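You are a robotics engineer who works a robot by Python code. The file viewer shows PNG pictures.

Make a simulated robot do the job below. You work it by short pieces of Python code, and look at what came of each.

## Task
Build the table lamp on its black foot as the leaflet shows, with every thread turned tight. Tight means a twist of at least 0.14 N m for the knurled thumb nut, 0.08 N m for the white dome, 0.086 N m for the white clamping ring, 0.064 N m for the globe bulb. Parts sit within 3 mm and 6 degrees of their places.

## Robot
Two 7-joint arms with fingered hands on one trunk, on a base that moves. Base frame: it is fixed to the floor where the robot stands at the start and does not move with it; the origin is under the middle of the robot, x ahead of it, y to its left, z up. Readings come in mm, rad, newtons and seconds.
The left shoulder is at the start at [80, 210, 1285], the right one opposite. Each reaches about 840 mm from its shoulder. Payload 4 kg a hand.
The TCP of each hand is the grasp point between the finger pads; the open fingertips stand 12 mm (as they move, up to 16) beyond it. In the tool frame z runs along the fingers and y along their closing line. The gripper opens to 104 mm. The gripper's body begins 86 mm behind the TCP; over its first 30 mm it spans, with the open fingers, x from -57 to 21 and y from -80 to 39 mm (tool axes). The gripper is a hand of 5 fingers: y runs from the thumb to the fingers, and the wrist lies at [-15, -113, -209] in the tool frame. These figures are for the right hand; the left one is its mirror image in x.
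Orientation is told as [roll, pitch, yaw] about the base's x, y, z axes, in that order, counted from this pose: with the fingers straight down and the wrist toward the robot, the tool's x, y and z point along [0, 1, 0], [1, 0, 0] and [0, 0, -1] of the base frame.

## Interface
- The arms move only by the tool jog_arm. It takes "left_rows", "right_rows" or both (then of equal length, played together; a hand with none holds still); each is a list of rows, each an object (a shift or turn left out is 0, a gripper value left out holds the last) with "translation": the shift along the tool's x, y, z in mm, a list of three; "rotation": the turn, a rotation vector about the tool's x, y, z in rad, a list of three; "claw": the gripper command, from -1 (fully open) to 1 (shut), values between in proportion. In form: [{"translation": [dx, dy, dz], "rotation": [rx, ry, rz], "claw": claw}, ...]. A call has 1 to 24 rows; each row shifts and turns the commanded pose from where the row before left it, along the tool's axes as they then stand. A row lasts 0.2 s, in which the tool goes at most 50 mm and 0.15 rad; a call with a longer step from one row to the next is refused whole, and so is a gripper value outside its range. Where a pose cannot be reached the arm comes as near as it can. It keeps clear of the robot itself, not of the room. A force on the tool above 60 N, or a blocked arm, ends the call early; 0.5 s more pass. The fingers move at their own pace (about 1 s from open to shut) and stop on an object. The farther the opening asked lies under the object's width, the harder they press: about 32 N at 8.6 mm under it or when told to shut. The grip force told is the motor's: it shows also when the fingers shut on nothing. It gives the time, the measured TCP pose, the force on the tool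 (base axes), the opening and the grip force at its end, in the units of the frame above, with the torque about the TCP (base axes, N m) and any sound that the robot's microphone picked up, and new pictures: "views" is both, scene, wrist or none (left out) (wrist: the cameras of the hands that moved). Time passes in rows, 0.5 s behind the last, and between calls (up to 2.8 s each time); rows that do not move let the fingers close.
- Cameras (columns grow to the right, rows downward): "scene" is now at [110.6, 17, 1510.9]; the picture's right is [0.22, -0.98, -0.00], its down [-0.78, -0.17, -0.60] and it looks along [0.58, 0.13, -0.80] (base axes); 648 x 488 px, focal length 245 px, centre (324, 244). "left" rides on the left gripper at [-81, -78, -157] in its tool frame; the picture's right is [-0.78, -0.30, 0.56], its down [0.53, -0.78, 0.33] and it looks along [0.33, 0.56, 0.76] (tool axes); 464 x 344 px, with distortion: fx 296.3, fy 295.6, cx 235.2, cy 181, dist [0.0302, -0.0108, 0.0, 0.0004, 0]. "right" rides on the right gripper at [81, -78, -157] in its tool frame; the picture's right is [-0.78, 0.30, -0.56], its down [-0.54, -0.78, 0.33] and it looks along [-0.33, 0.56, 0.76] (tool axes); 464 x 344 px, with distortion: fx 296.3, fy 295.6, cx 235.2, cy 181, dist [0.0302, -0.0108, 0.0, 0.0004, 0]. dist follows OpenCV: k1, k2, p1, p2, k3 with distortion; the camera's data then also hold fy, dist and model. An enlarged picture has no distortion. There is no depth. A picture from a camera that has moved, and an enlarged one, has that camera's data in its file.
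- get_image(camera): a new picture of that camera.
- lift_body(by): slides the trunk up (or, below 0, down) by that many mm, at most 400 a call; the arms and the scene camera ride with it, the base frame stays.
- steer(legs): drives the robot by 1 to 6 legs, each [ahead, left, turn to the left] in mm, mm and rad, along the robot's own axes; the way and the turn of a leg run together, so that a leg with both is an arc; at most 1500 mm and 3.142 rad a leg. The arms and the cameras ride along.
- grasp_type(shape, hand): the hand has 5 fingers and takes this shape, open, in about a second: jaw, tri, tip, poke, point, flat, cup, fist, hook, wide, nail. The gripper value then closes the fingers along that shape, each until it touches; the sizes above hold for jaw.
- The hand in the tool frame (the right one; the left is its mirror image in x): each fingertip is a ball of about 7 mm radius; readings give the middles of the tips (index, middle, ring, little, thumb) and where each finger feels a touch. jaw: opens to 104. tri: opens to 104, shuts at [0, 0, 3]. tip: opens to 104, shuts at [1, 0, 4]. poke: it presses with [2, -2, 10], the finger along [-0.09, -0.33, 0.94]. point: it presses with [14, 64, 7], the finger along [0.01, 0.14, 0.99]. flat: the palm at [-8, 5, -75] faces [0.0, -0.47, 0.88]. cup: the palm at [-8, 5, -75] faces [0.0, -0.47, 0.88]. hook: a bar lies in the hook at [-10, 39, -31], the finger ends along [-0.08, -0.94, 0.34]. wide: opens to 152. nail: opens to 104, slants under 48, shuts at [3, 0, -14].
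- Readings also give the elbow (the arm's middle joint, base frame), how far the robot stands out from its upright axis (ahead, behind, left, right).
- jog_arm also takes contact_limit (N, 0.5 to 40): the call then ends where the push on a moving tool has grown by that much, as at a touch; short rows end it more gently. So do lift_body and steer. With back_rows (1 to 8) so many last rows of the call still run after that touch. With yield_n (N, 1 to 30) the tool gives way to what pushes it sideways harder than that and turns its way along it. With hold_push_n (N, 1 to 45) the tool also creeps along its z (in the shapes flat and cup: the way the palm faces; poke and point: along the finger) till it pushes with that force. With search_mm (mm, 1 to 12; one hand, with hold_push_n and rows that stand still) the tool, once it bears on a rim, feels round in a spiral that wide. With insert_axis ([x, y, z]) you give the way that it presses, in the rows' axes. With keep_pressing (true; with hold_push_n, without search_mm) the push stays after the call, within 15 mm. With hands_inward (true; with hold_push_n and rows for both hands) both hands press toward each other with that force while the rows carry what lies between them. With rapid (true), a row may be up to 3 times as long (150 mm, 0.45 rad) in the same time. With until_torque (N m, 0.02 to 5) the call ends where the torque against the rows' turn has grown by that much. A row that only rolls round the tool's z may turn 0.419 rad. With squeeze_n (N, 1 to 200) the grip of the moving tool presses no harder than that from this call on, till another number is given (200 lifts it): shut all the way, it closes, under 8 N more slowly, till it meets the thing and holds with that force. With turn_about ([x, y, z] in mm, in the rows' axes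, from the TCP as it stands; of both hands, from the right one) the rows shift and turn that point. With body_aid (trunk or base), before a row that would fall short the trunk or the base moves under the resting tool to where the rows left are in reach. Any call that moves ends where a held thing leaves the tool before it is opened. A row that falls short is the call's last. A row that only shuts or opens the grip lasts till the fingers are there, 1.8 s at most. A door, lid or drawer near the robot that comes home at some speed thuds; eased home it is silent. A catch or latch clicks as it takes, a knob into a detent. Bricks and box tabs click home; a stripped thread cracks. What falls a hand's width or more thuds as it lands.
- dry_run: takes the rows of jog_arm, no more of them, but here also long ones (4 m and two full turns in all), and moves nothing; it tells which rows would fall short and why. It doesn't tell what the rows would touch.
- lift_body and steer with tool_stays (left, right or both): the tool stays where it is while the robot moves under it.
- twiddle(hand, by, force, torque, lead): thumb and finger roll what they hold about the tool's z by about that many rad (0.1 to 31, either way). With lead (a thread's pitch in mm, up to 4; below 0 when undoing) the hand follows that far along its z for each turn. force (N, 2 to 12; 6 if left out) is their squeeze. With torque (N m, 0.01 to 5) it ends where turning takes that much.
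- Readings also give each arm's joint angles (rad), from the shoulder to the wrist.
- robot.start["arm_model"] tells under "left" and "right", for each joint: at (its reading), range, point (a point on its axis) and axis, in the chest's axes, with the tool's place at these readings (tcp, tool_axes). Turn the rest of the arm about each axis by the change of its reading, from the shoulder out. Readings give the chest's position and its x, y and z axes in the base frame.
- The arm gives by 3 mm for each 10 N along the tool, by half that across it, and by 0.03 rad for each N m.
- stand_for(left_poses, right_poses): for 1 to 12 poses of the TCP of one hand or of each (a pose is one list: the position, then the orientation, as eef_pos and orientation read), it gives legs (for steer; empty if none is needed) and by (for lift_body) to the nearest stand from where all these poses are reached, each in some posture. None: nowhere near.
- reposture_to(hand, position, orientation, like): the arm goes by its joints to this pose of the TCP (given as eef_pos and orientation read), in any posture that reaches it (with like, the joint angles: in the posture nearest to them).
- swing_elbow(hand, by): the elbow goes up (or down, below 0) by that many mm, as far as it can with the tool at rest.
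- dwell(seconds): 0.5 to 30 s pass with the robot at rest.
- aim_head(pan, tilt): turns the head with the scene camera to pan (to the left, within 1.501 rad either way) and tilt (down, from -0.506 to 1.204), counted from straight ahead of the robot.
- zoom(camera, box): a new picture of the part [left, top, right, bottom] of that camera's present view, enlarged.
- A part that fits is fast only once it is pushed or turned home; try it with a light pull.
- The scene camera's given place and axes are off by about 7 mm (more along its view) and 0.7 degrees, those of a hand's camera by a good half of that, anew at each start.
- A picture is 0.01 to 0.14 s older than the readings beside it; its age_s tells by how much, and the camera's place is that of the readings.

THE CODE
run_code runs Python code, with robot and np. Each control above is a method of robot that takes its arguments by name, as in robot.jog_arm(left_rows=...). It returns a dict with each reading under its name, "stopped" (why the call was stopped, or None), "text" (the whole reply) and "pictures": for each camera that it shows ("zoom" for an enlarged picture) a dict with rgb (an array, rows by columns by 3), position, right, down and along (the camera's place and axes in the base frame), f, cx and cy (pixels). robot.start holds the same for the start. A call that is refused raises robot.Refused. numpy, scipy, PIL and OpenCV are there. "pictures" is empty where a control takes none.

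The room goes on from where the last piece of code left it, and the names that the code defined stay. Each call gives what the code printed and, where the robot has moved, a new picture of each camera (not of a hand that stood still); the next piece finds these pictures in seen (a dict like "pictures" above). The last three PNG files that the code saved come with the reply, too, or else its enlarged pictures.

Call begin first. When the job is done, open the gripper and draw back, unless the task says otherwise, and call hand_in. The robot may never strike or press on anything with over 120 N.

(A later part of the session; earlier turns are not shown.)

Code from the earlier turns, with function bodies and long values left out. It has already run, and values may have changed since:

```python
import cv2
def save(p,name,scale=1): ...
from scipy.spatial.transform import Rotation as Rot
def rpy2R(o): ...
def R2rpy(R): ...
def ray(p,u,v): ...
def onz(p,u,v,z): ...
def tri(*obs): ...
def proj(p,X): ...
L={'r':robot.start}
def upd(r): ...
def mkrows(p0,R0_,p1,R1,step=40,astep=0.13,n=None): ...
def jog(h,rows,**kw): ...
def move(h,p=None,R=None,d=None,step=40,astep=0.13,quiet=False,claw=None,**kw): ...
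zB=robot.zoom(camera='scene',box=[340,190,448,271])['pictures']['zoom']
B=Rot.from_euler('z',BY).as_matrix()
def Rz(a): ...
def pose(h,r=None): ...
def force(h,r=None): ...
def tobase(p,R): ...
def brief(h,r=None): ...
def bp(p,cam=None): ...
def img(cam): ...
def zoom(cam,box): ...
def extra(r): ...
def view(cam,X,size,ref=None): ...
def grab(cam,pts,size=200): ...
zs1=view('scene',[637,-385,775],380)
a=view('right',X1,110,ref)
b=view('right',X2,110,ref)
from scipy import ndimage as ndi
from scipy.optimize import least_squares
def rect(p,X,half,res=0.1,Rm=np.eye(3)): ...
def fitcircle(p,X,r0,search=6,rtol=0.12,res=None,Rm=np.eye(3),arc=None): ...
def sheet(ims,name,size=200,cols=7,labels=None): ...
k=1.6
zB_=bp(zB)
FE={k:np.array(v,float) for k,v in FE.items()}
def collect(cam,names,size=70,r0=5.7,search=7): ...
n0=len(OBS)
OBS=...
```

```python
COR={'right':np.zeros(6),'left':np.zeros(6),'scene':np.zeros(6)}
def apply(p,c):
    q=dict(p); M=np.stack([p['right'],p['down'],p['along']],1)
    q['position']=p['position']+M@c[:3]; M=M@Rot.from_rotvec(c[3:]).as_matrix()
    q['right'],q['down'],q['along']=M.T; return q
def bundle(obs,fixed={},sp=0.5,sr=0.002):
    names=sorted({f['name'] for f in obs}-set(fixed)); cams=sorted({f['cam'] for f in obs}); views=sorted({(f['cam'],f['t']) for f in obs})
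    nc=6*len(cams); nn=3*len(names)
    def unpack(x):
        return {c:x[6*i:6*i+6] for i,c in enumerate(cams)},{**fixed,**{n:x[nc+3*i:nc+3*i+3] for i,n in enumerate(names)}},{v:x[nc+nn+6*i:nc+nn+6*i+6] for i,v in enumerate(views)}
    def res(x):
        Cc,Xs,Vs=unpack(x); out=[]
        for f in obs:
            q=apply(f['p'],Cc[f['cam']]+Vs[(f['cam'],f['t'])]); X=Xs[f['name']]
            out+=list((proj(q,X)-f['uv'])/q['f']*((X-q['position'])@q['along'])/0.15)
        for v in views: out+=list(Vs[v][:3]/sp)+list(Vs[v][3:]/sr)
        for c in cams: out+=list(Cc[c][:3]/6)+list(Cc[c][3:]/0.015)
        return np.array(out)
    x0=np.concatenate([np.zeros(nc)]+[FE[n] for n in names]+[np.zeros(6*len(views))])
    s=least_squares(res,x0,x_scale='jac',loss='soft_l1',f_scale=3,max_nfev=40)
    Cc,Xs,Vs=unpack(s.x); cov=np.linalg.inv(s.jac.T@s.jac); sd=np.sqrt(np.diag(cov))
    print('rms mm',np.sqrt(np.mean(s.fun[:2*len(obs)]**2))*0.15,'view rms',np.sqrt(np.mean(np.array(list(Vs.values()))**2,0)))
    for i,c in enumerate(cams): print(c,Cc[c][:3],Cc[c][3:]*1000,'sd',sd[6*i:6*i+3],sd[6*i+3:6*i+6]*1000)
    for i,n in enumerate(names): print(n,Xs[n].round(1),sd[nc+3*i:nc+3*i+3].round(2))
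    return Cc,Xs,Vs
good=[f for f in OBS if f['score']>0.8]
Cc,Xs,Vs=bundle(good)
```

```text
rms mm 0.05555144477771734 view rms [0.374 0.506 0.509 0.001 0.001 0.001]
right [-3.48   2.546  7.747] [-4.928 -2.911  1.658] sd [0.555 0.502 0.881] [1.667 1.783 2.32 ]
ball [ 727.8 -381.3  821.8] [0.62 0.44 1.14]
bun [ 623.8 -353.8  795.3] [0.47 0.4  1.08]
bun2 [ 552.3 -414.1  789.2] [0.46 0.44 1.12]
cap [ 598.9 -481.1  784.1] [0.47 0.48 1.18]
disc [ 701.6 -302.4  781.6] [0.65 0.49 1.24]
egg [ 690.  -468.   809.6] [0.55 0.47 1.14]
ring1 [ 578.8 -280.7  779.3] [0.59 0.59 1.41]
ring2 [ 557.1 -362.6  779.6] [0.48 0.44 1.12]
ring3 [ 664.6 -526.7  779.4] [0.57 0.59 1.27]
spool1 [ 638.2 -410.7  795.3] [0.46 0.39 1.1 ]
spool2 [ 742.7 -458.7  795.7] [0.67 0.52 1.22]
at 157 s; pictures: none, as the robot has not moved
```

```python
FE.update(Xs); COR['right']=Cc['right'].copy()
so=collect('scene',FE.keys(),size=150,search=9)
print([(f['name'],round(f['score'],2)) for f in so])
OBS+=[f for f in so if f['score']>0.75]
Cc,Xs,Vs=bundle([f for f in OBS if f['score']>0.75])
COR.update(Cc); FE.update(Xs)
def img(cam):
    q=bp(robot.get_image(camera=cam)['pictures'][cam],cam); p=apply(q,COR[cam]); p['raw']=q; return p
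def zoom(cam,box):
    q=bp(robot.zoom(camera=cam,box=[float(b) for b in box])['pictures']['zoom'],cam); p=apply(q,COR[cam]); p['raw']=q; return p
def collect(cam,names,size=70,r0=5.7,search=7,skip=True):
    ref=img(cam); H,W=ref['rgb'].shape[:2]; out=[]
    for nm in names:
        u,v=proj(ref,FE[nm])
        if not(15<u<W-15 and 15<v<H-15): continue
        if cam!='scene' and skip:
            uu=u if cam=='right' else W-u
            if uu>275 and v>125 or (uu>190 and v>300): continue
        r_=RAD.get(nm,r0)
        z=view(cam,FE[nm],max(size,r_*4.5),ref); f=fitcircle(z,FE[nm],r_,search=search); f['name']=nm; f['cam']=cam; f['t']=L['r']['time']; f['pc']=z; f['p']=z['raw']
        out.append(f)
    return out
RAD={}
z1=view('scene',[608,62,900],450)
r=move('right',p=[600,-250,1100],R=[0.5,0,0])
r=move('right',p=[610,20,1090],R=[0.5,0,0])
z2=view('right',[608,62,1035],120)
save(z1,'a.png',1.5); save(z2,'b.png',1.5)
```

```text
[('bun', 0.99), ('disc', 0.89), ('ball', 0.97), ('egg', 0.95), ('ring1', 0.94), ('ring2', 0.76), ('ring3', 0.9), ('bun2', 0.98), ('cap', 0.88), ('spool1', 0.95), ('spool2', 0.95)]
rms mm 0.05864670577180052 view rms [0.365 0.479 0.495 0.001 0.001 0.001]
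right [-3.362  2.488  7.495] [-4.903 -3.148  1.331] sd [0.531 0.494 0.859] [1.606 1.699 2.28 ]
scene [-0.065  0.854  4.93 ] [ 2.049 -1.021 11.328] sd [1.854 2.154 2.017] [3.135 2.895 3.052]
ball [ 727.8 -381.2  821.9] [0.61 0.44 1.11]
bun [ 623.7 -353.8  795.4] [0.47 0.39 1.07]
bun2 [ 552.2 -414.1  789.3] [0.45 0.43 1.1 ]
cap [ 598.8 -481.2  784.2] [0.47 0.47 1.16]
disc [ 701.6 -302.3  781.7] [0.62 0.48 1.16]
egg [ 690.  -468.1  809.7] [0.54 0.46 1.12]
ring1 [ 578.6 -280.8  779.6] [0.55 0.51 1.14]
ring2 [ 557.  -362.5  779.4] [0.47 0.44 1.11]
ring3 [ 664.6 -526.8  779.4] [0.57 0.57 1.25]
spool1 [ 638.1 -410.7  795.4] [0.46 0.39 1.09]
spool2 [ 742.8 -458.7  795.7] [0.65 0.51 1.19]
r t 172.9 p [ 598.8 -252.8 1103.9] o [0.504 0.004 0.003] F [ 0.3 -0.3 -0.2] T [-0.03  0.01  0.02] open 96.7 gf 0.1 stop None
r t 175.1 p [ 612.    22.4 1089.4] o [ 0.499 -0.003 -0.004] F [ 0.4 -0.1  1. ] T [-0.    0.01  0.  ] open 96.7 gf 0.1 stop None
at 176 s; pictures: scene, right, a.png, b.png
```

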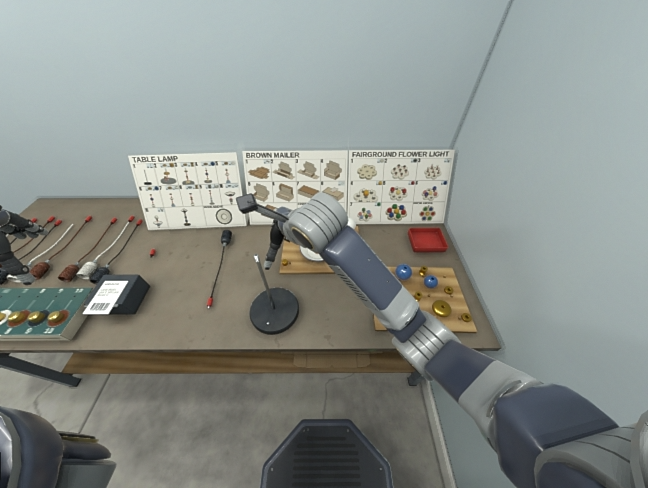

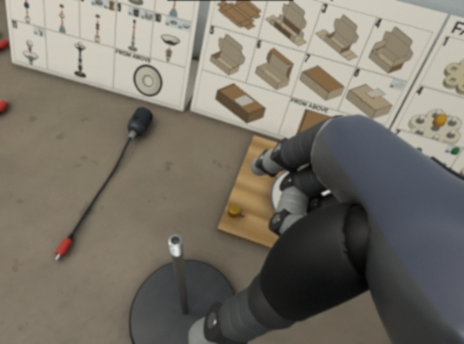

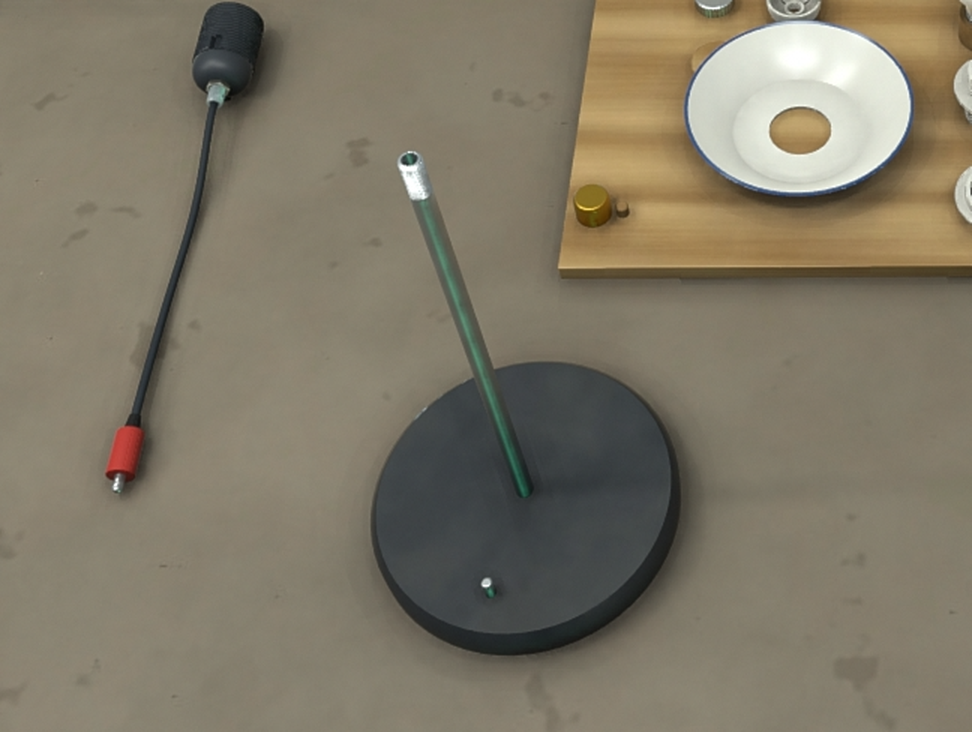

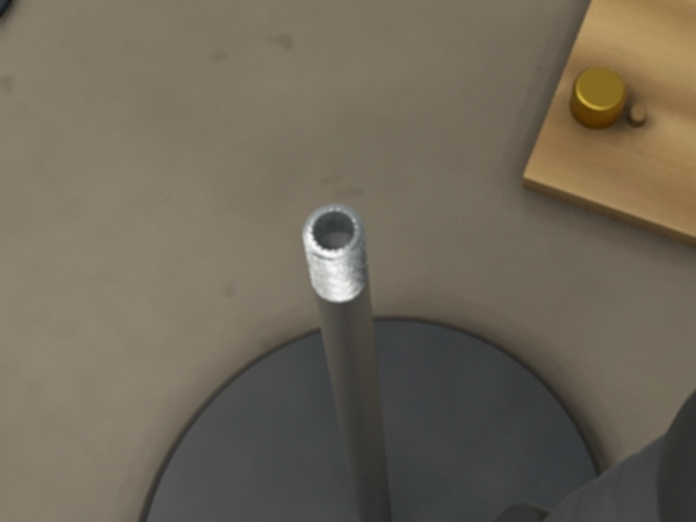

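```python
k=1.5
print(tri((z1,409/k,159/k),(z2,333/k,229/k)))
print(tri((z1,591/k,198/k),(z2,599/k,89/k)))
FE['rod']=tri((z1,409/k,159/k),(z2,333/k,229/k))[0]; RAD['rod']=3.4
FE['knob']=tri((z1,591/k,198/k),(z2,599/k,89/k))[0]; RAD['knob']=9.5
FE['stud']=onz(z1,487/k,582/k,787); RAD['stud']=2.8
print(FE['stud'], onz(z1,524/k,491/k,774))
n0=len(OBS)
OBS+=collect('right',['rod','knob'],size=55,search=5)
for p,o in [([560,40,1090],[0.5,0,0]),([600,0,1080],[0.5,0,0.6]),([570,0,1080],[0.5,0,-0.6]),([560,-30,1000],[0.5,0,0]),([560,-10,900],[0.5,0,0])]:
    if p[2]==1000: move('right',p=[560,-30,1080],R=o,quiet=True)
    r=move('right',p=p,R=o); r=upd(robot.dwell(seconds=0.5)); print(r['right_joint angles'],B.T@r['right_elbow'])
    OBS+=collect('right',['rod','knob','stud'],size=55,search=5)
sheet([f['vis'] for f in OBS[n0:]],'a.png',size=170,cols=8,labels=[f"{i+n0} {f['name']} {f['r']:.1f} {f['score']:.2f}" for i,f in enumerate(OBS[n0:])])
```

```text
(array([ 604.643,   62.182, 1057.484]), [0.6, 0.6])
(array([787.708,  43.551, 791.752]), [0.4, 0.4])
[553.42   74.483 787.   ] [608.469  64.91  774.   ]
r t 181.2 p [ 559.7   37.9 1089. ] o [ 0.499 -0.003  0.004] F [-0.5 -0.6 -0.3] T [-0.02 -0.01 -0.01] open 96.7 gf 0.0 stop None
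[-0.269, 0.714, -0.646, 1.805, 0.14, -1.623, 1.175] [ 371.932 -273.77  1048.1  ]
r t 186.5 p [ 599.5    2.  1079.7] o [0.503 0.002 0.599] F [-0.9  0.3 -0.2] T [ 0.01 -0.03  0.  ] open 96.7 gf 0.1 stop None
[-0.03, 0.805, -0.541, 1.534, 0.801, -1.464, 0.375] [ 402.023 -315.624 1064.9  ]
r t 191.9 p [ 571.    -0.  1081.5] o [ 0.503 -0.006 -0.607] F [1.3 0.8 0.2] T [-0.01  0.03 -0.04] open 96.7 gf 0.0 stop None
[-0.415, 0.731, -0.681, 1.754, -0.271, -1.927, 1.667] [ 373.57  -249.328 1049.8  ]
r t 198.1 p [561.6 -31.3 997.9] o [ 0.497 -0.002 -0.001] F [ 0.3 -0.3 -0.1] T [-0.02 -0.   -0.01] open 96.7 gf 0.1 stop None
[-0.005, 0.339, -0.691, 1.89, 0.082, -1.361, 0.934] [ 279.329 -320.963  994.4  ]
r t 203.0 p [556.1  -7.6 900.8] o [ 0.492  0.008 -0.002] F [ 0.   0.  -0.5] T [ 0.01 -0.    0.04] open 96.7 gf 0.1 stop None
[-0.035, 0.195, -0.717, 1.67, -0.033, -1.045, 0.963] [ 238.288 -320.733  987.8  ]
at 206 s; pictures: scene, right, a.png
```

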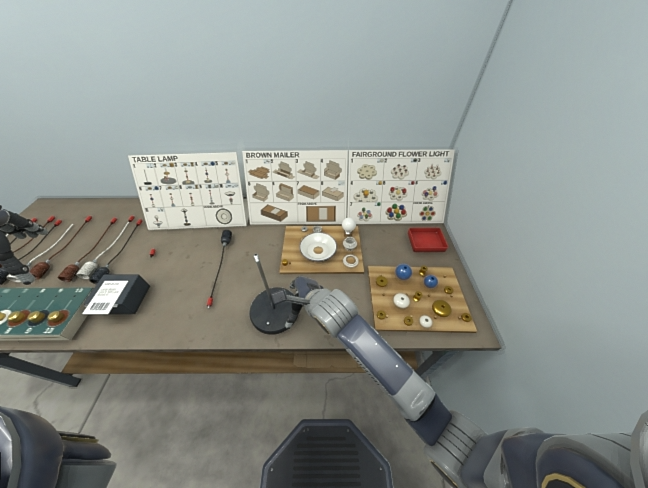

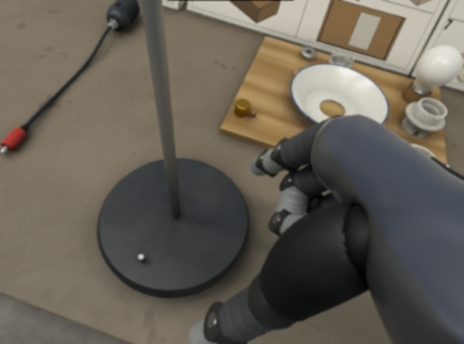

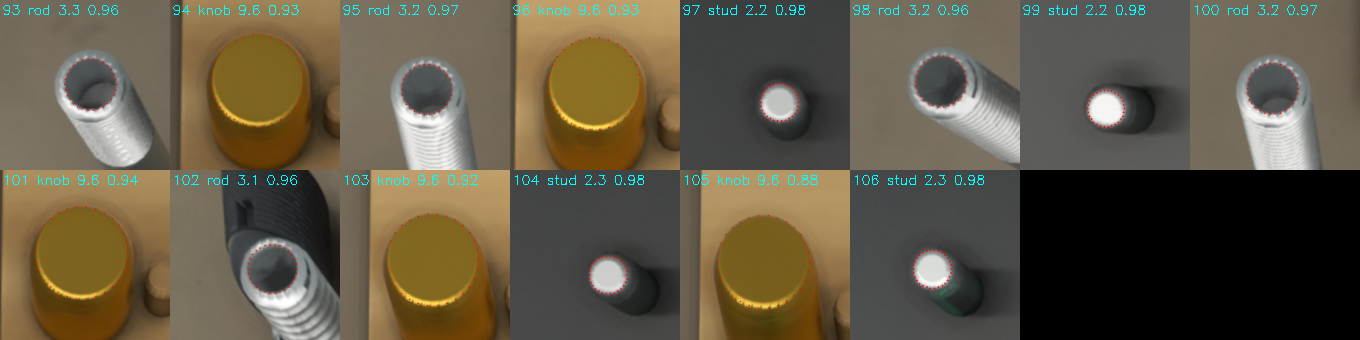

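```python
zf=view('right',[608,63,774],200); 
f=fitcircle(zf,[608,63,774],74,search=8,rtol=0.05); print(f['X'],f['r']); save(f['vis'],'b.png',2.5); save(zf,'c.png',1.5)
r=move('right',p=[560,-250,950],R=[0.5,0,0])
n0=len(OBS)
OBS+=collect('scene',['rod','knob','stud'],size=100,search=5)
for p,o in [([560,170,1120],[-0.5,0,0]),([600,140,1120],[-0.3,0,-0.7]),([540,130,1120],[-0.3,0,0.6]),([560,170,1000],[-0.5,0,0]),([560,160,880],[-0.5,0,0]),([600,170,900],[-0.3,0,-0.8]),([740,180,900],[-0.3,0,-0.5])]:
    if p[2]==1000: move('left',p=[560,170,1120],R=o,quiet=True)
    r=move('left',p=p,R=o); r=upd(robot.dwell(seconds=0.5)); print(r['left_joint angles'],B.T@r['left_elbow'])
    OBS+=collect('left',['rod','knob','stud','disc','ring1','bun','ball'],size=55,search=9)
sheet([f['vis'] for f in OBS[n0:]],'a.png',size=140,cols=9,labels=[f"{i+n0} {f['name']} {f['r']:.1f} {f['score']:.2f}" for i,f in enumerate(OBS[n0:])])
```

```text
[608.5    65.012 774.   ] 78.2754855906152
r t 212.0 p [ 561.9 -247.8  948.7] o [ 0.511 -0.002 -0.001] F [ 0.2  0.  -0.5] T [-0.02 -0.    0.  ] open 96.7 gf 0.0 stop None
l t 217.6 p [ 561.1  170.3 1118.5] o [-0.5    0.005  0.005] F [-0.5 -0.2  0.5] T [-0.02  0.01  0.02] open 103.7 gf 0.1 stop None
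[1.236, 0.799, -0.77, 1.958, 1.194, -1.672, 0.401] [ 254.717  307.84  1066.5  ]
l t 223.2 p [ 600.5  138.8 1121.2] o [-0.301  0.001 -0.7  ] F [-1.  -0.5  0.5] T [-0.03  0.01 -0.01] open 103.7 gf 0.0 stop None
[0.96, 1.054, -0.799, 1.569, 1.44, -1.712, -0.209] [ 334.398  326.854 1124.1  ]
l t 232.7 p [ 540.2  131.3 1121.2] o [-0.305 -0.007  0.595] F [ 0.4 -0.1 -0.2] T [ 0.   -0.01 -0.02] open 103.7 gf 0.2 stop None
[1.056, 0.997, -1.068, 2.313, 0.668, -1.936, 1.342] [ 307.668  329.982 1115.6  ]
l t 239.8 p [558.3 169.6 999.4] o [-0.497 -0.003 -0.001] F [-0.  -0.1 -0.2] T [-0.   -0.01  0.03] open 103.7 gf 0.1 stop None
[1.571, 0.579, -1.227, 1.897, 1.072, -1.372, 0.138] [ 182.175  265.529 1028.1  ]
l t 244.8 p [559.6 159.7 879.9] o [-0.499 -0.002 -0.003] F [ 1.  -0.3 -0.1] T [0.02 0.04 0.  ] open 103.7 gf 0.1 stop None
[1.733, 0.257, -1.344, 1.669, 0.894, -1.239, -0.244] [166.151 179.255 994.4  ]
l t 249.8 p [601.8 172.8 899.2] o [-0.305  0.004 -0.801] F [-0.8  1.5 -0.1] T [-0.03  0.   -0.02] open 103.7 gf 0.0 stop None
[1.107, 0.792, -1.161, 1.236, 1.381, -1.381, -0.801] [ 272.478  305.305 1068.6  ]
l t 253.6 p [739.9 181.8 899.9] o [-0.298 -0.002 -0.503] F [-0.2  0.5  0. ] T [0.03 0.01 0.  ] open 103.7 gf 0.0 stop None
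[0.717, 1.002, -1.016, 0.724, 1.447, -1.112, -0.7] [ 375.97   285.565 1112.4  ]
at 256 s; pictures: scene, right, left, b.png, c.png, a.png
```

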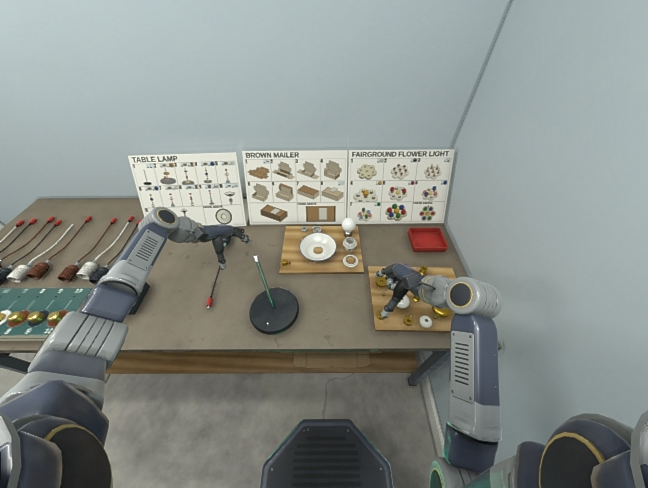

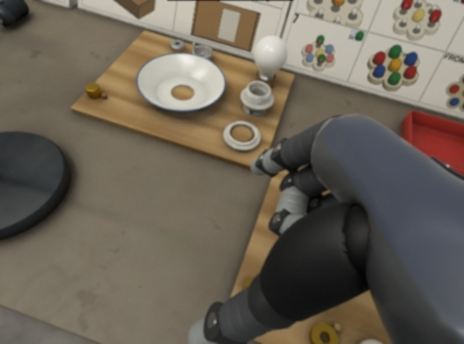

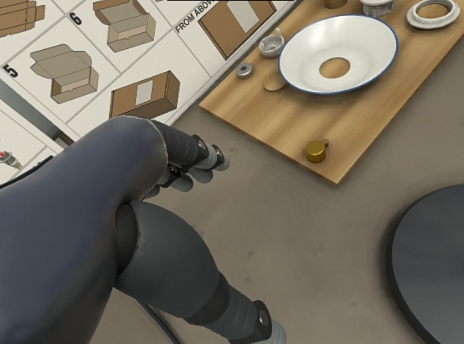

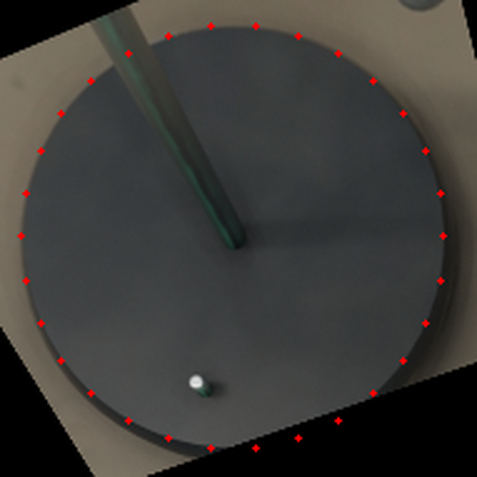

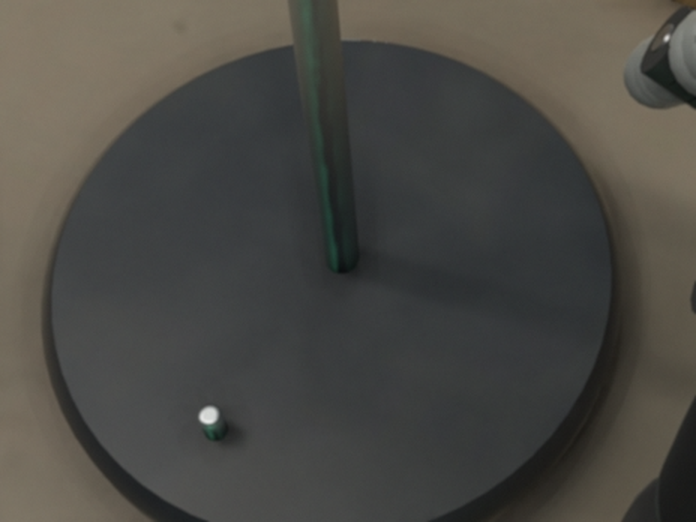

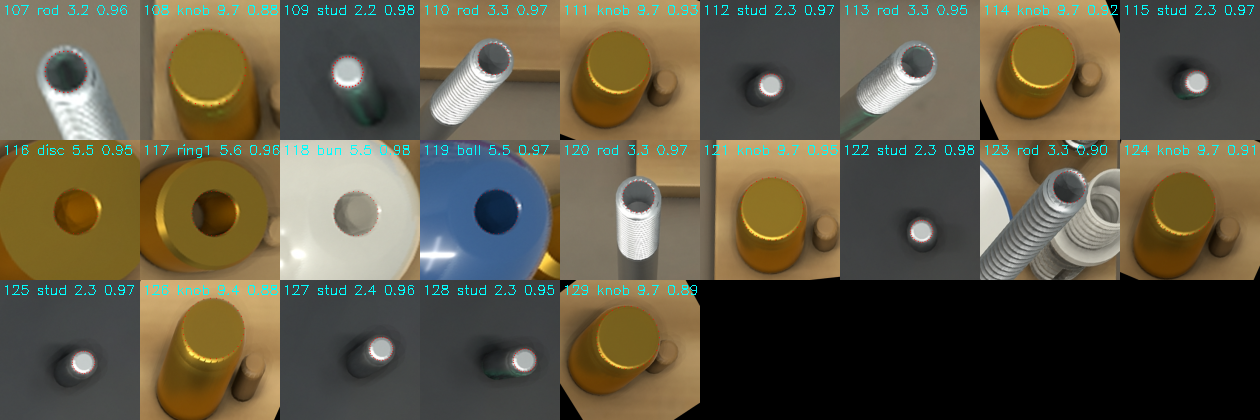

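```python
Cc,Xs,Vs=bundle([f for f in OBS if f['score']>0.75])
COR.update(Cc); FE.update(Xs)
ref=img('left')
a=view('left',onz(ref,260,55,780),130,ref); b=view('left',FE['knob'],90,ref)
save(a,'a.png',1.6); save(b,'b.png',1.6)
```

```text
rms mm 0.052553159094608566 view rms [0.32  0.361 0.377 0.001 0.001 0.001]
left [0.036 4.751 6.965] [ 5.528  4.507 -7.45 ] sd [0.495 0.563 0.801] [1.453 1.286 1.413]
right [-3.269  2.131  8.122] [-5.434 -3.783 -0.103] sd [0.384 0.426 0.695] [1.118 1.098 1.291]
scene [0.914 0.416 6.924] [ 1.046 -1.546 10.308] sd [0.991 1.056 1.2  ] [1.872 1.849 1.86 ]
ball [ 727.7 -381.2  821.9] [0.43 0.37 0.89]
bun [ 623.7 -354.   795.8] [0.37 0.35 0.87]
bun2 [ 552.6 -414.2  789.8] [0.38 0.38 0.91]
cap [ 599.1 -481.1  784.6] [0.4  0.41 0.94]
disc [ 701.4 -302.6  782. ] [0.42 0.37 0.89]
egg [ 690.1 -467.9  809.9] [0.44 0.4  0.91]
knob [791.2  44.3 787.3] [0.71 0.48 1.27]
ring1 [ 578.8 -281.2  779.8] [0.38 0.37 0.88]
ring2 [ 557.3 -362.8  779.8] [0.38 0.37 0.9 ]
ring3 [ 664.8 -526.5  779.8] [0.47 0.47 0.99]
rod [ 606.    62.4 1055.2] [0.37 0.35 0.78]
spool1 [ 638.3 -410.8  795.7] [0.38 0.36 0.89]
spool2 [ 742.7 -458.5  795.9] [0.49 0.43 0.95]
stud [551.   72.5 792.2] [0.46 0.43 1.16]
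at 259 s; pictures: a.png, b.png
```

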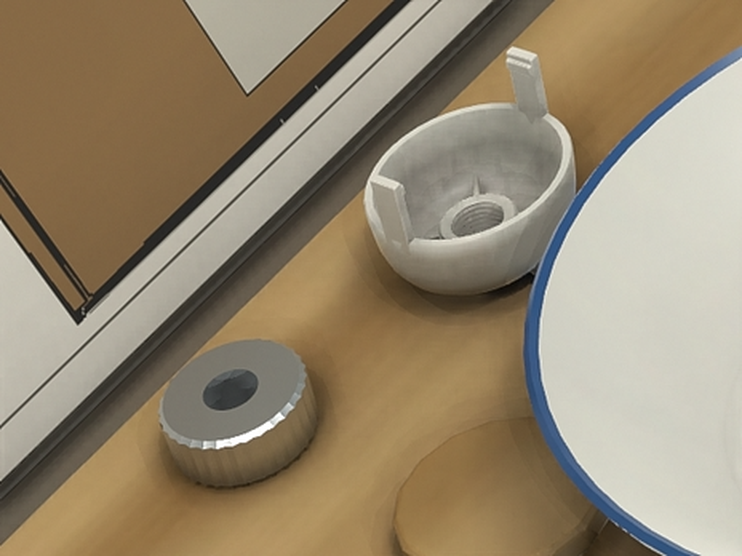

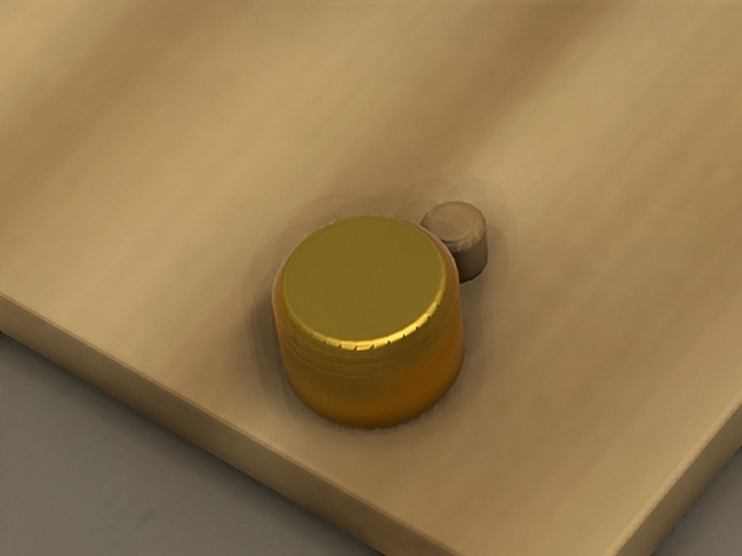

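```python
r=move('left',p=[600,250,1000],R=[-0.4,0,-0.2])
r=move('right',p=[620,-470,1000],R=[0,0,-0.1])
refr=img('right')
zs=view('scene',[637,-410,775],400)
im,n=rect(zs,[640,-420,778],190,0.35)
for nm,X in FE.items():
    cv2.circle(im,(int(n-(X[1]+420)/0.35),int(n-(X[0]-640)/0.35)),2,(255,0,0),-1)
for g in range(-180,181,20):
    cv2.putText(im,str(-420-g),(int(n+g/0.35)-15,12),0,0.4,(0,255,255),1); cv2.putText(im,str(640-g),(0,int(n+g/0.35)+4),0,0.4,(0,255,255),1)
save(im,'a.png')
FE['ring4']=onz(img('scene'),467,317,779.8); print(FE['ring4'])
out=[]
for nm,r0,dz in [('ring1',13.5,0),('ring2',13.5,0),('ring3',13.5,0),('disc',20,0),('spool1',11.5,0),('spool2',11.5,0),('cap',29,-9),('bun',26,-13),('bun2',19,-10),('ball',28,-26),('egg',22,-20)]:
    z=view('scene',FE[nm],130); f=fitcircle(z,FE[nm]+[0,0,dz],r0,search=2,rtol=0.15); print(nm,(f['X']-FE[nm]).round(1),round(f['r'],2),round(f['score'],2)); out.append(f['vis'])
sheet(out,'b.png',cols=6,size=220)
```

```text
l t 262.4 p [ 597.1  245.2 1002.1] o [-0.401  0.002 -0.201] F [0.6 0.7 0.4] T [-0.05  0.01  0.  ] open 103.7 gf 0.0 stop None
r t 264.9 p [ 620.2 -473.6  998.8] o [-0.002 -0.001 -0.102] F [-0.3 -0.3 -0.1] T [-0.01  0.   -0.03] open 96.7 gf 0.1 stop None
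[ 565.59  -547.918  779.8  ]
ring1 [-0.   0.2  0. ] 14.0 0.9
ring2 [-0.2  0.3  0. ] 13.97 0.89
ring3 [-0.3  0.6  0. ] 13.87 0.86
disc [ 0.2 -0.2  0. ] 19.99 0.96
spool1 [ 0.3 -0.2  0. ] 11.99 0.83
spool2 [ 0.4 -0.2  0. ] 12.0 0.91
cap [-1.7 -0.2 -9. ] 31.62 0.93
bun [  0.9  -0.6 -13. ] 26.26 0.99
bun2 [  1.   -0.9 -10. ] 19.14 0.99
ball [ -1.7   2.2 -26. ] 28.71 0.64
egg [ -2.6   1.  -20. ] 24.25 0.64
at 282 s; pictures: scene, right, left, a.png, b.png
```

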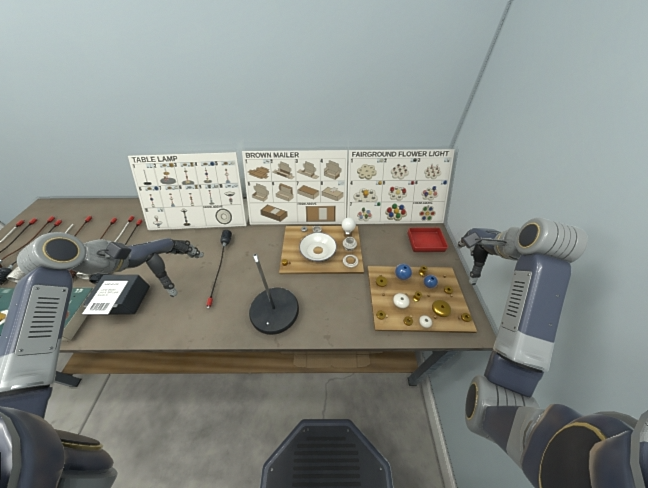

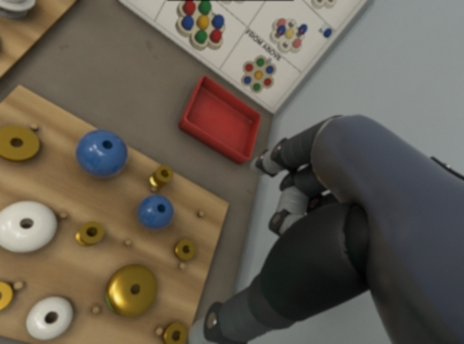

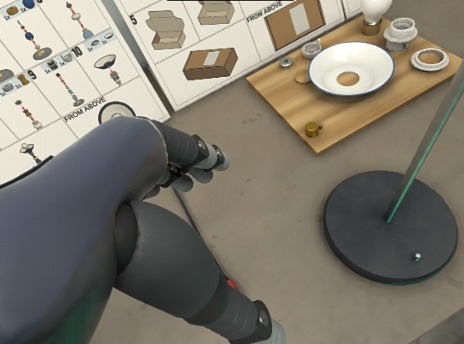

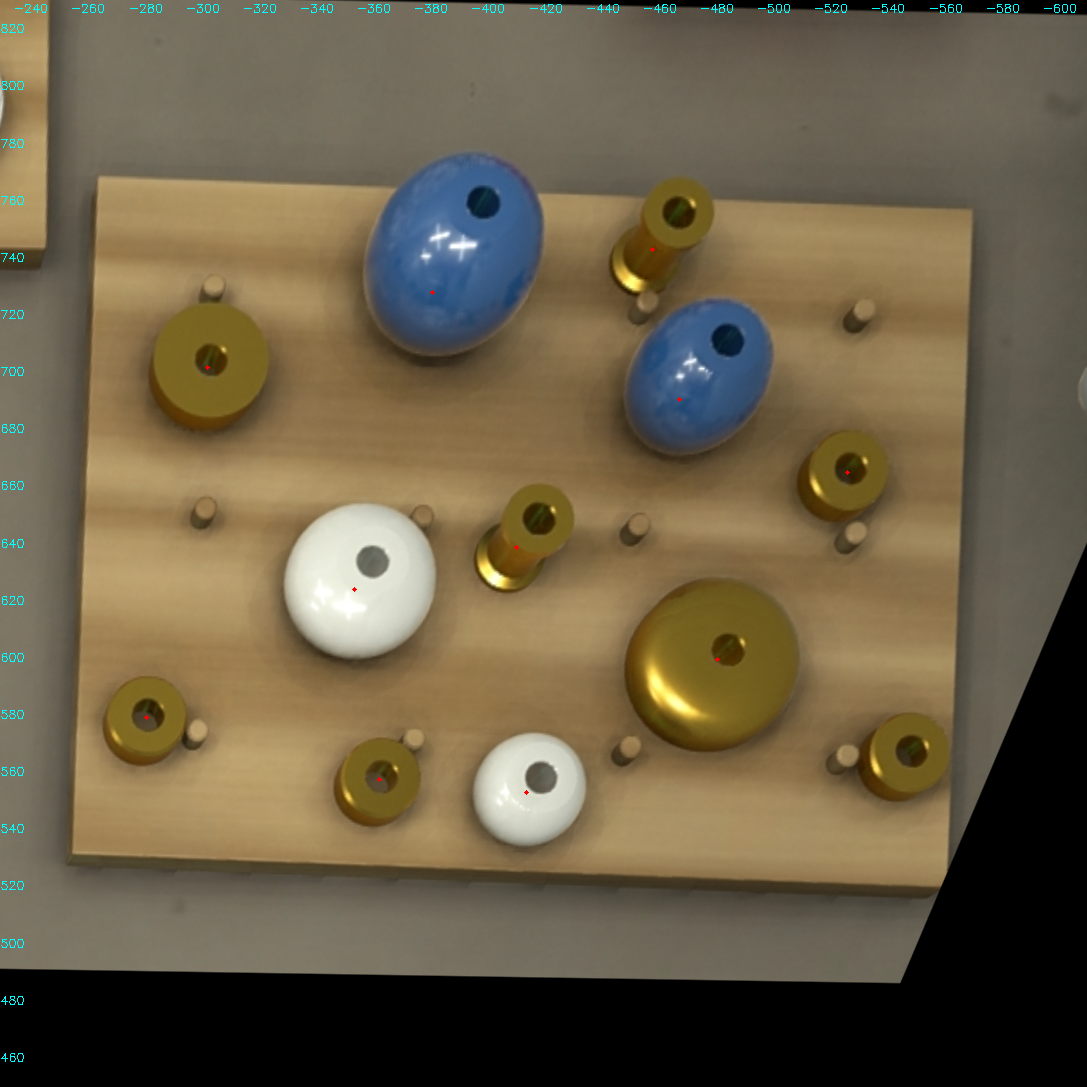

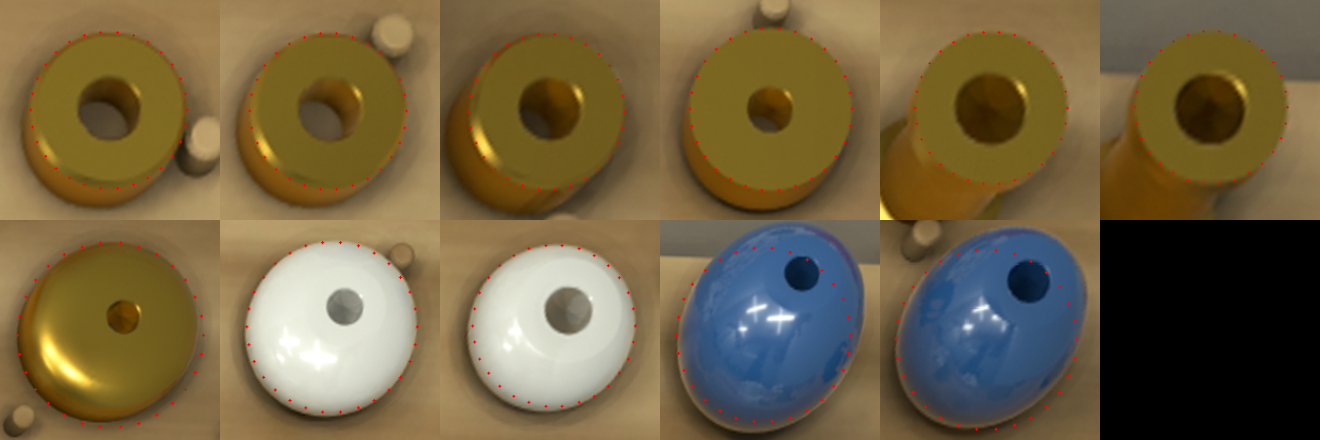

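```python
PIN=np.array([0,-0.5,3.0])
def cl(w): return float(np.clip((50-w)/50,-1,1))
def goto(h,p,R,tol=0.6,n=3,step=40,**kw):
    if np.shape(R)==(3,): R=rpy2R(R)
    for i in range(n):
        p0,Rc=pose(h)
        if i>0 and np.linalg.norm(p0-p)<tol and Rot.from_matrix(Rc.T@R).magnitude()<0.006: break
        r=move(h,p=np.array(p,float),R=R,quiet=True,step=step,**kw)
        if r['stopped']: break
    return L['r']
def hover(h,nm,o,w,dz=45,zp=778):
    R=rpy2R(o); X=FE[nm].copy(); X[2]=zp
    p=X-R@PIN
    jog(h,[{'claw':cl(w)}])
    goto(h,p+[0,0,dz],R); brief(h)
    return p,R
r=move('right',p=[599,-481,880],R=[0.5,0,-0.3])
p,R=hover('right','cap',[0.5,0,-0.3],74,dz=35)
print(L['r']['right_fingertips'])
o=collect('right',['cap'],search=4,skip=False); print(o[0]['X']-FE['cap'],o[0]['r'],o[0]['score'])
save(view('scene',FE['cap']+[0,0,20],220),'a.png',1.5); save(view('right',FE['cap']+[0,0,10],170),'b.png',1.6)
```

```text
r t 285.5 p [ 598.9 -479.1  881.4] o [ 0.498 -0.003 -0.295] F [ 0.1 -0.5  0. ] T [-0.02 -0.01  0.  ] open 96.7 gf 0.1 stop None
r t 289.0 p [ 598.1 -485.4  815.7] o [ 0.5    0.    -0.296] F [-0.3  0.5  0.4] T [ 0.    0.01 -0.04] open 75.4 gf 0.1 stop None
[[0.1, 46.2, 4.2], [-8.9, -3.4, -47.0], [-25.1, -7.9, -55.1], [-35.9, -7.6, -61.0], [-0.2, -45.9, 3.0]]
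[2.245 3.337 0.   ] 4.988808906490424 0.21934954822063446
at 289 s; pictures: scene, right, a.png, b.png
```

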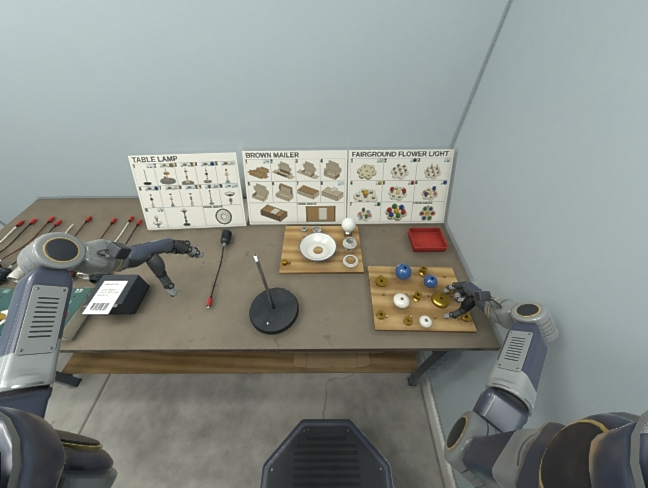

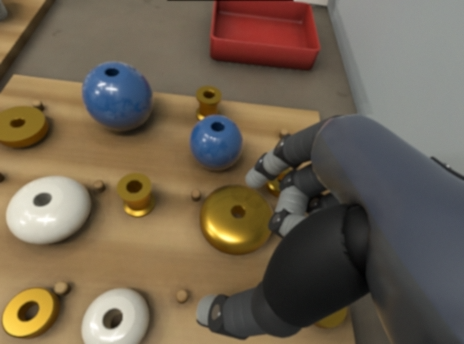

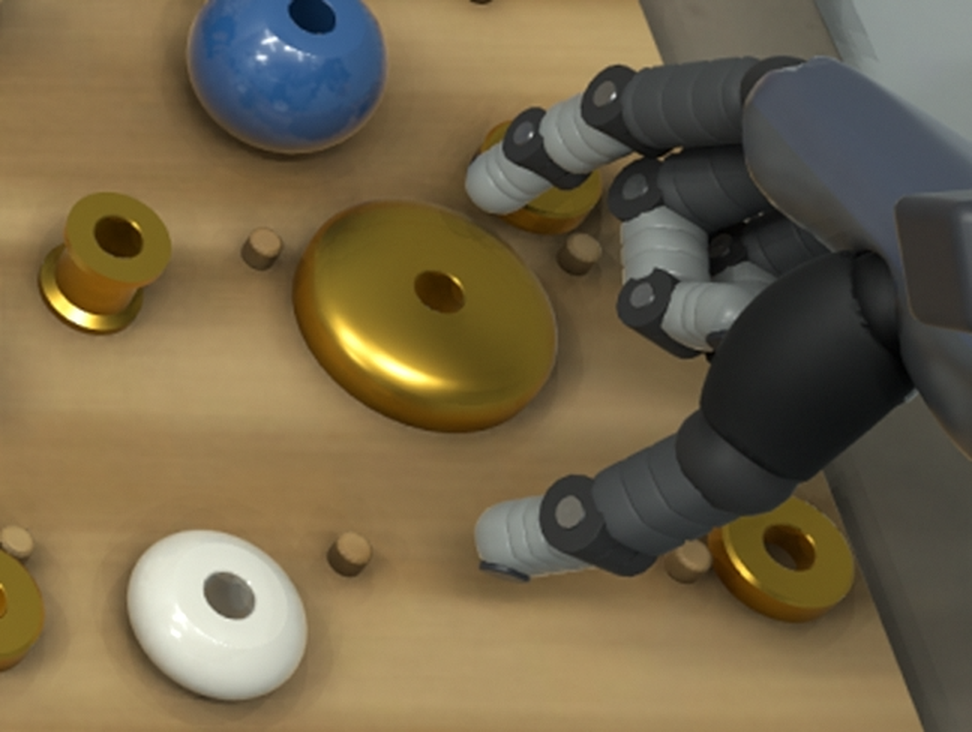

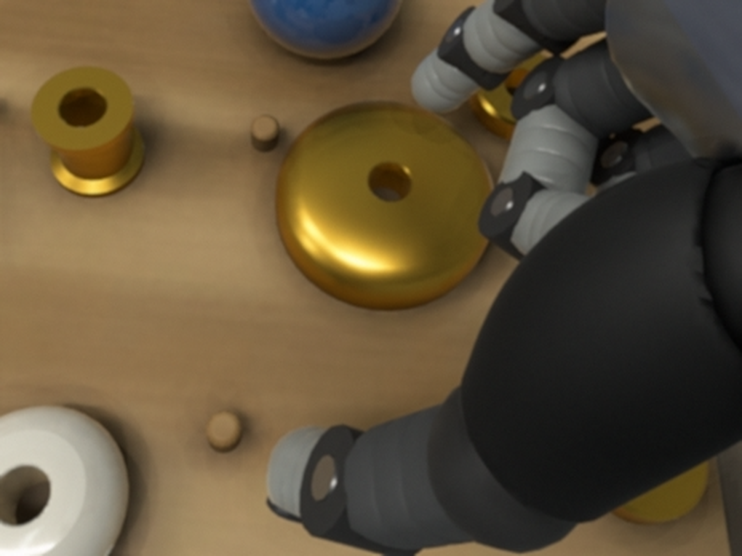

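```python
def st(h): 
    r=L['r']; brief(h); print('    base',r['robot x, y, heading'],'chest',r['chest position'],r['chest axes'][2],r[h+'_joint angles'])
st('right')
upd(robot.dwell(seconds=0.5)); st('right')
o=collect('right',['cap','spool1','egg','bun2'],search=9,skip=False)
for f in o: print(f['name'],f['X']-FE[f['name']],f['r'],f['score'])
for d in ([0,3,0],[0,0,0],[0,-1,0],[0,-1,0],[1,0,0],[1,0,0]):
    move('right',d=d,quiet=True); st('right')
    upd(robot.dwell(seconds=0.5)); st('right')
```

```text
r t 289.0 p [ 598.1 -485.4  815.7] o [ 0.5    0.    -0.296] F [-0.3  0.5  0.4] T [ 0.    0.01 -0.04] open 75.4 gf 0.1 stop None
    base [150.6, -42.7, 0.429] chest [150.1, -41.1, 1284.5] [0.0017, 0.001, 1.0] [0.785, 0.269, -0.04, 1.244, 0.744, -1.148, -0.473]
r t 289.5 p [ 597.8 -485.7  815.2] o [ 0.5    0.    -0.296] F [-0.9 -0.6 -0.4] T [ 0.02 -0.03 -0.05] open 75.4 gf 0.2 stop None
    base [150.6, -42.7, 0.429] chest [150.0, -41.0, 1284.5] [0.0017, 0.0011, 1.0] [0.787, 0.269, -0.038, 1.243, 0.744, -1.148, -0.475]
cap [2.68  4.433 0.   ] 4.937940662945052 0.23864556849002838
spool1 [1.214 1.09  0.   ] 5.848867209355996 0.9514496326446533
egg [1.134 0.645 0.   ] 5.45666163153812 0.9850982427597046
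bun2 [0.61  0.994 0.   ] 5.448020740728013 0.995576024055481
r t 290.1 p [ 598.2 -482.1  815.7] o [ 0.5    0.    -0.296] F [-0.7  0.6  0.6] T [ 0.01  0.02 -0.01] open 75.4 gf 0.2 stop None
    base [150.6, -42.7, 0.429] chest [150.0, -40.9, 1284.5] [0.0016, 0.0012, 1.0] [0.784, 0.264, -0.04, 1.251, 0.742, -1.147, -0.469]
r t 290.6 p [ 598.  -482.   815.2] o [ 0.5    0.    -0.296] F [ 1.  -0.4  0.2] T [ 0.02 -0.01  0.01] open 75.4 gf 0.2 stop None
    base [150.6, -42.7, 0.429] chest [150.0, -40.9, 1284.5] [0.0016, 0.0011, 1.0] [0.784, 0.262, -0.04, 1.25, 0.742, -1.147, -0.469]
r t 290.8 p [ 598.  -482.   815.2] o [ 0.5    0.    -0.296] F [ 0.1 -0.5 -0.1] T [-0.    0.01 -0.04] open 75.4 gf 0.0 stop None
    base [150.6, -42.7, 0.429] chest [150.0, -40.9, 1284.5] [0.0016, 0.0011, 1.0] [0.784, 0.262, -0.04, 1.25, 0.742, -1.147, -0.469]
r t 291.3 p [ 598.  -482.   815.3] o [ 0.5    0.    -0.296] F [-0.6 -1.  -0.9] T [ 0.03 -0.01  0.03] open 75.4 gf 0.0 stop None
    base [150.6, -42.7, 0.429] chest [150.0, -40.9, 1284.5] [0.0016, 0.0011, 1.0] [0.784, 0.264, -0.04, 1.25, 0.742, -1.147, -0.469]
r t 291.7 p [ 597.6 -483.1  815.8] o [ 0.5    0.    -0.296] F [-0.2 -0.8  0.2] T [0.01 0.02 0.01] open 75.4 gf 0.0 stop None
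    base [150.6, -42.7, 0.429] chest [150.0, -40.9, 1284.5] [0.0016, 0.0011, 1.0] [0.784, 0.264, -0.04, 1.251, 0.742, -1.148, -0.471]
r t 292.2 p [ 597.6 -483.2  815.9] o [ 0.5    0.    -0.296] F [-0.4  0.7 -0.3] T [-0.02  0.01  0.01] open 75.4 gf 0.1 stop None
    base [150.6, -42.7, 0.429] chest [150.0, -40.9, 1284.5] [0.0016, 0.0011, 1.0] [0.784, 0.264, -0.04, 1.251, 0.742, -1.148, -0.471]
r t 292.7 p [ 597.9 -485.1  817.7] o [ 0.5    0.    -0.296] F [-0.1  0.3 -0.1] T [ 0.    0.03 -0.03] open 75.4 gf 0.0 stop None
    base [150.6, -42.7, 0.429] chest [150.0, -40.9, 1284.5] [0.0016, 0.0011, 1.0] [0.787, 0.269, -0.038, 1.248, 0.742, -1.152, -0.473]
r t 293.2 p [ 597.9 -485.   817.7] o [ 0.5    0.    -0.296] F [-0.2  0.2  0.5] T [-0.04  0.02  0.03] open 75.4 gf 0.0 stop None
    base [150.6, -42.7, 0.429] chest [150.0, -40.9, 1284.5] [0.0016, 0.0011, 1.0] [0.787, 0.269, -0.038, 1.248, 0.742, -1.152, -0.473]
r t 293.6 p [ 599.2 -486.   817. ] o [ 0.5    0.    -0.296] F [-0.2  0.3  0.3] T [-0.   -0.03  0.01] open 75.4 gf 0.0 stop None
    base [150.6, -42.7, 0.429] chest [150.0, -40.9, 1284.5] [0.0016, 0.0011, 1.0] [0.787, 0.272, -0.038, 1.241, 0.744, -1.15, -0.475]
r t 294.1 p [ 599.2 -486.   817. ] o [ 0.5    0.    -0.296] F [1.  0.1 0.1] T [-0.02 -0.02  0.  ] open 75.4 gf 0.0 stop None
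    base [150.6, -42.7, 0.429] chest [150.0, -40.9, 1284.5] [0.0016, 0.0011, 1.0] [0.787, 0.272, -0.038, 1.241, 0.744, -1.15, -0.475]
r t 294.8 p [ 599.7 -486.5  817.3] o [ 0.5    0.    -0.296] F [-0.1  0.2  0.1] T [-0.    0.02  0.01] open 75.4 gf 0.1 stop None
    base [150.6, -42.7, 0.429] chest [150.1, -41.0, 1284.5] [0.0017, 0.0011, 1.0] [0.785, 0.276, -0.038, 1.239, 0.744, -1.152, -0.473]
r t 295.3 p [ 599.6 -486.2  816.9] o [ 0.5    0.    -0.296] F [ 0.6 -0.7 -0.4] T [ 0.04 -0.01 -0.01] open 75.4 gf 0.1 stop None
    base [150.6, -42.7, 0.429] chest [150.0, -40.9, 1284.5] [0.0016, 0.0011, 1.0] [0.785, 0.276, -0.038, 1.237, 0.744, -1.15, -0.475]
at 295 s; pictures: scene, 367_zoom.png, 368_zoom.png, 369_zoom.png
```

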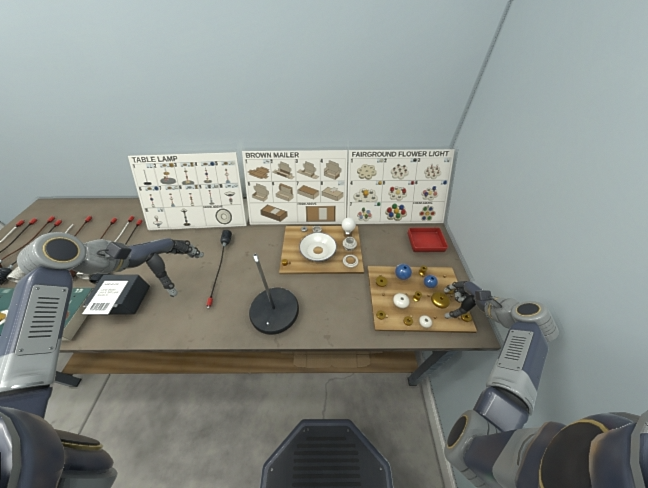

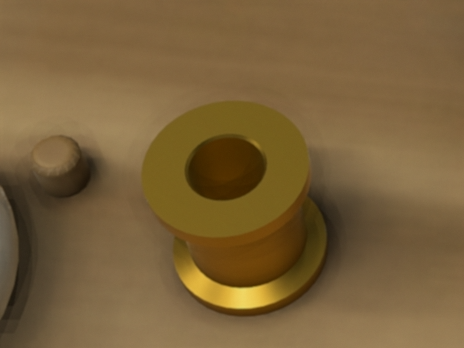

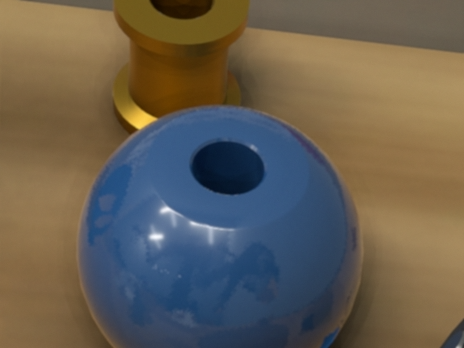

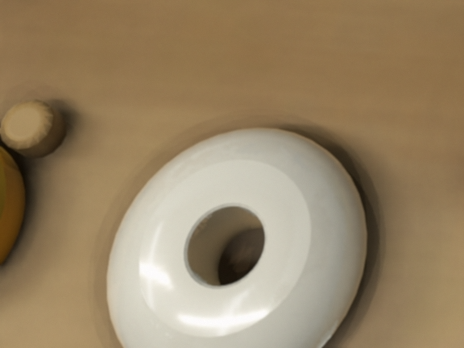

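```python
old=FE['cap'].copy()
ref=img('right'); FE['cap']=onz(ref,238,211,784.6); print(FE['cap'])
o1=collect('right',['cap'],search=6,skip=False)[0]; o2=collect('scene',['cap'],size=120,search=6)[0]
print(o1['X'],o1['r'],o1['score'],o2['X'],o2['r'],o2['score'])
print(tri((o1['pc'],*o1['uv']),(o2['pc'],*o2['uv'])))
so=collect('scene',['ring1','ring2','ring3','ring4','disc','ball','egg','bun','bun2','spool1','spool2','rod','knob','stud'],size=120,search=5)
for f in so: print(f['name'],(f['X']-FE[f['name']]).round(1),round(f['score'],2))
save(view('scene',FE['cap'],220),'a.png',1.5)
```

```text
[ 631.211 -488.009  784.6  ]
[ 629.219 -486.461  784.6  ] 5.571905975187094 0.8741023540496826 [ 628.78  -487.299  784.6  ] 5.523935491824813 0.8535456657409668
(array([ 628.001, -486.266,  786.561]), [0.2, 0.2])
ring1 [0.  0.2 0. ] 0.95
ring2 [-0.1  0.2  0. ] 0.81
ring3 [-1.4  3.1  0. ] 0.27
ring4 [0.6 0.3 0. ] 0.91
disc [-0.1  0.2  0. ] 0.86
ball [0.1 0.1 0. ] 0.96
egg [0.1 0.1 0. ] 0.95
bun [0.  0.1 0. ] 0.98
bun2 [0.1 0.2 0. ] 0.98
spool1 [0.3 0.1 0. ] 0.94
spool2 [0.1 0.1 0. ] 0.96
rod [-0.  -0.1  0. ] 0.96
knob [-0.  -0.1  0. ] 0.87
stud [-0.1 -0.   0. ] 0.97
at 295 s; pictures: a.png
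```

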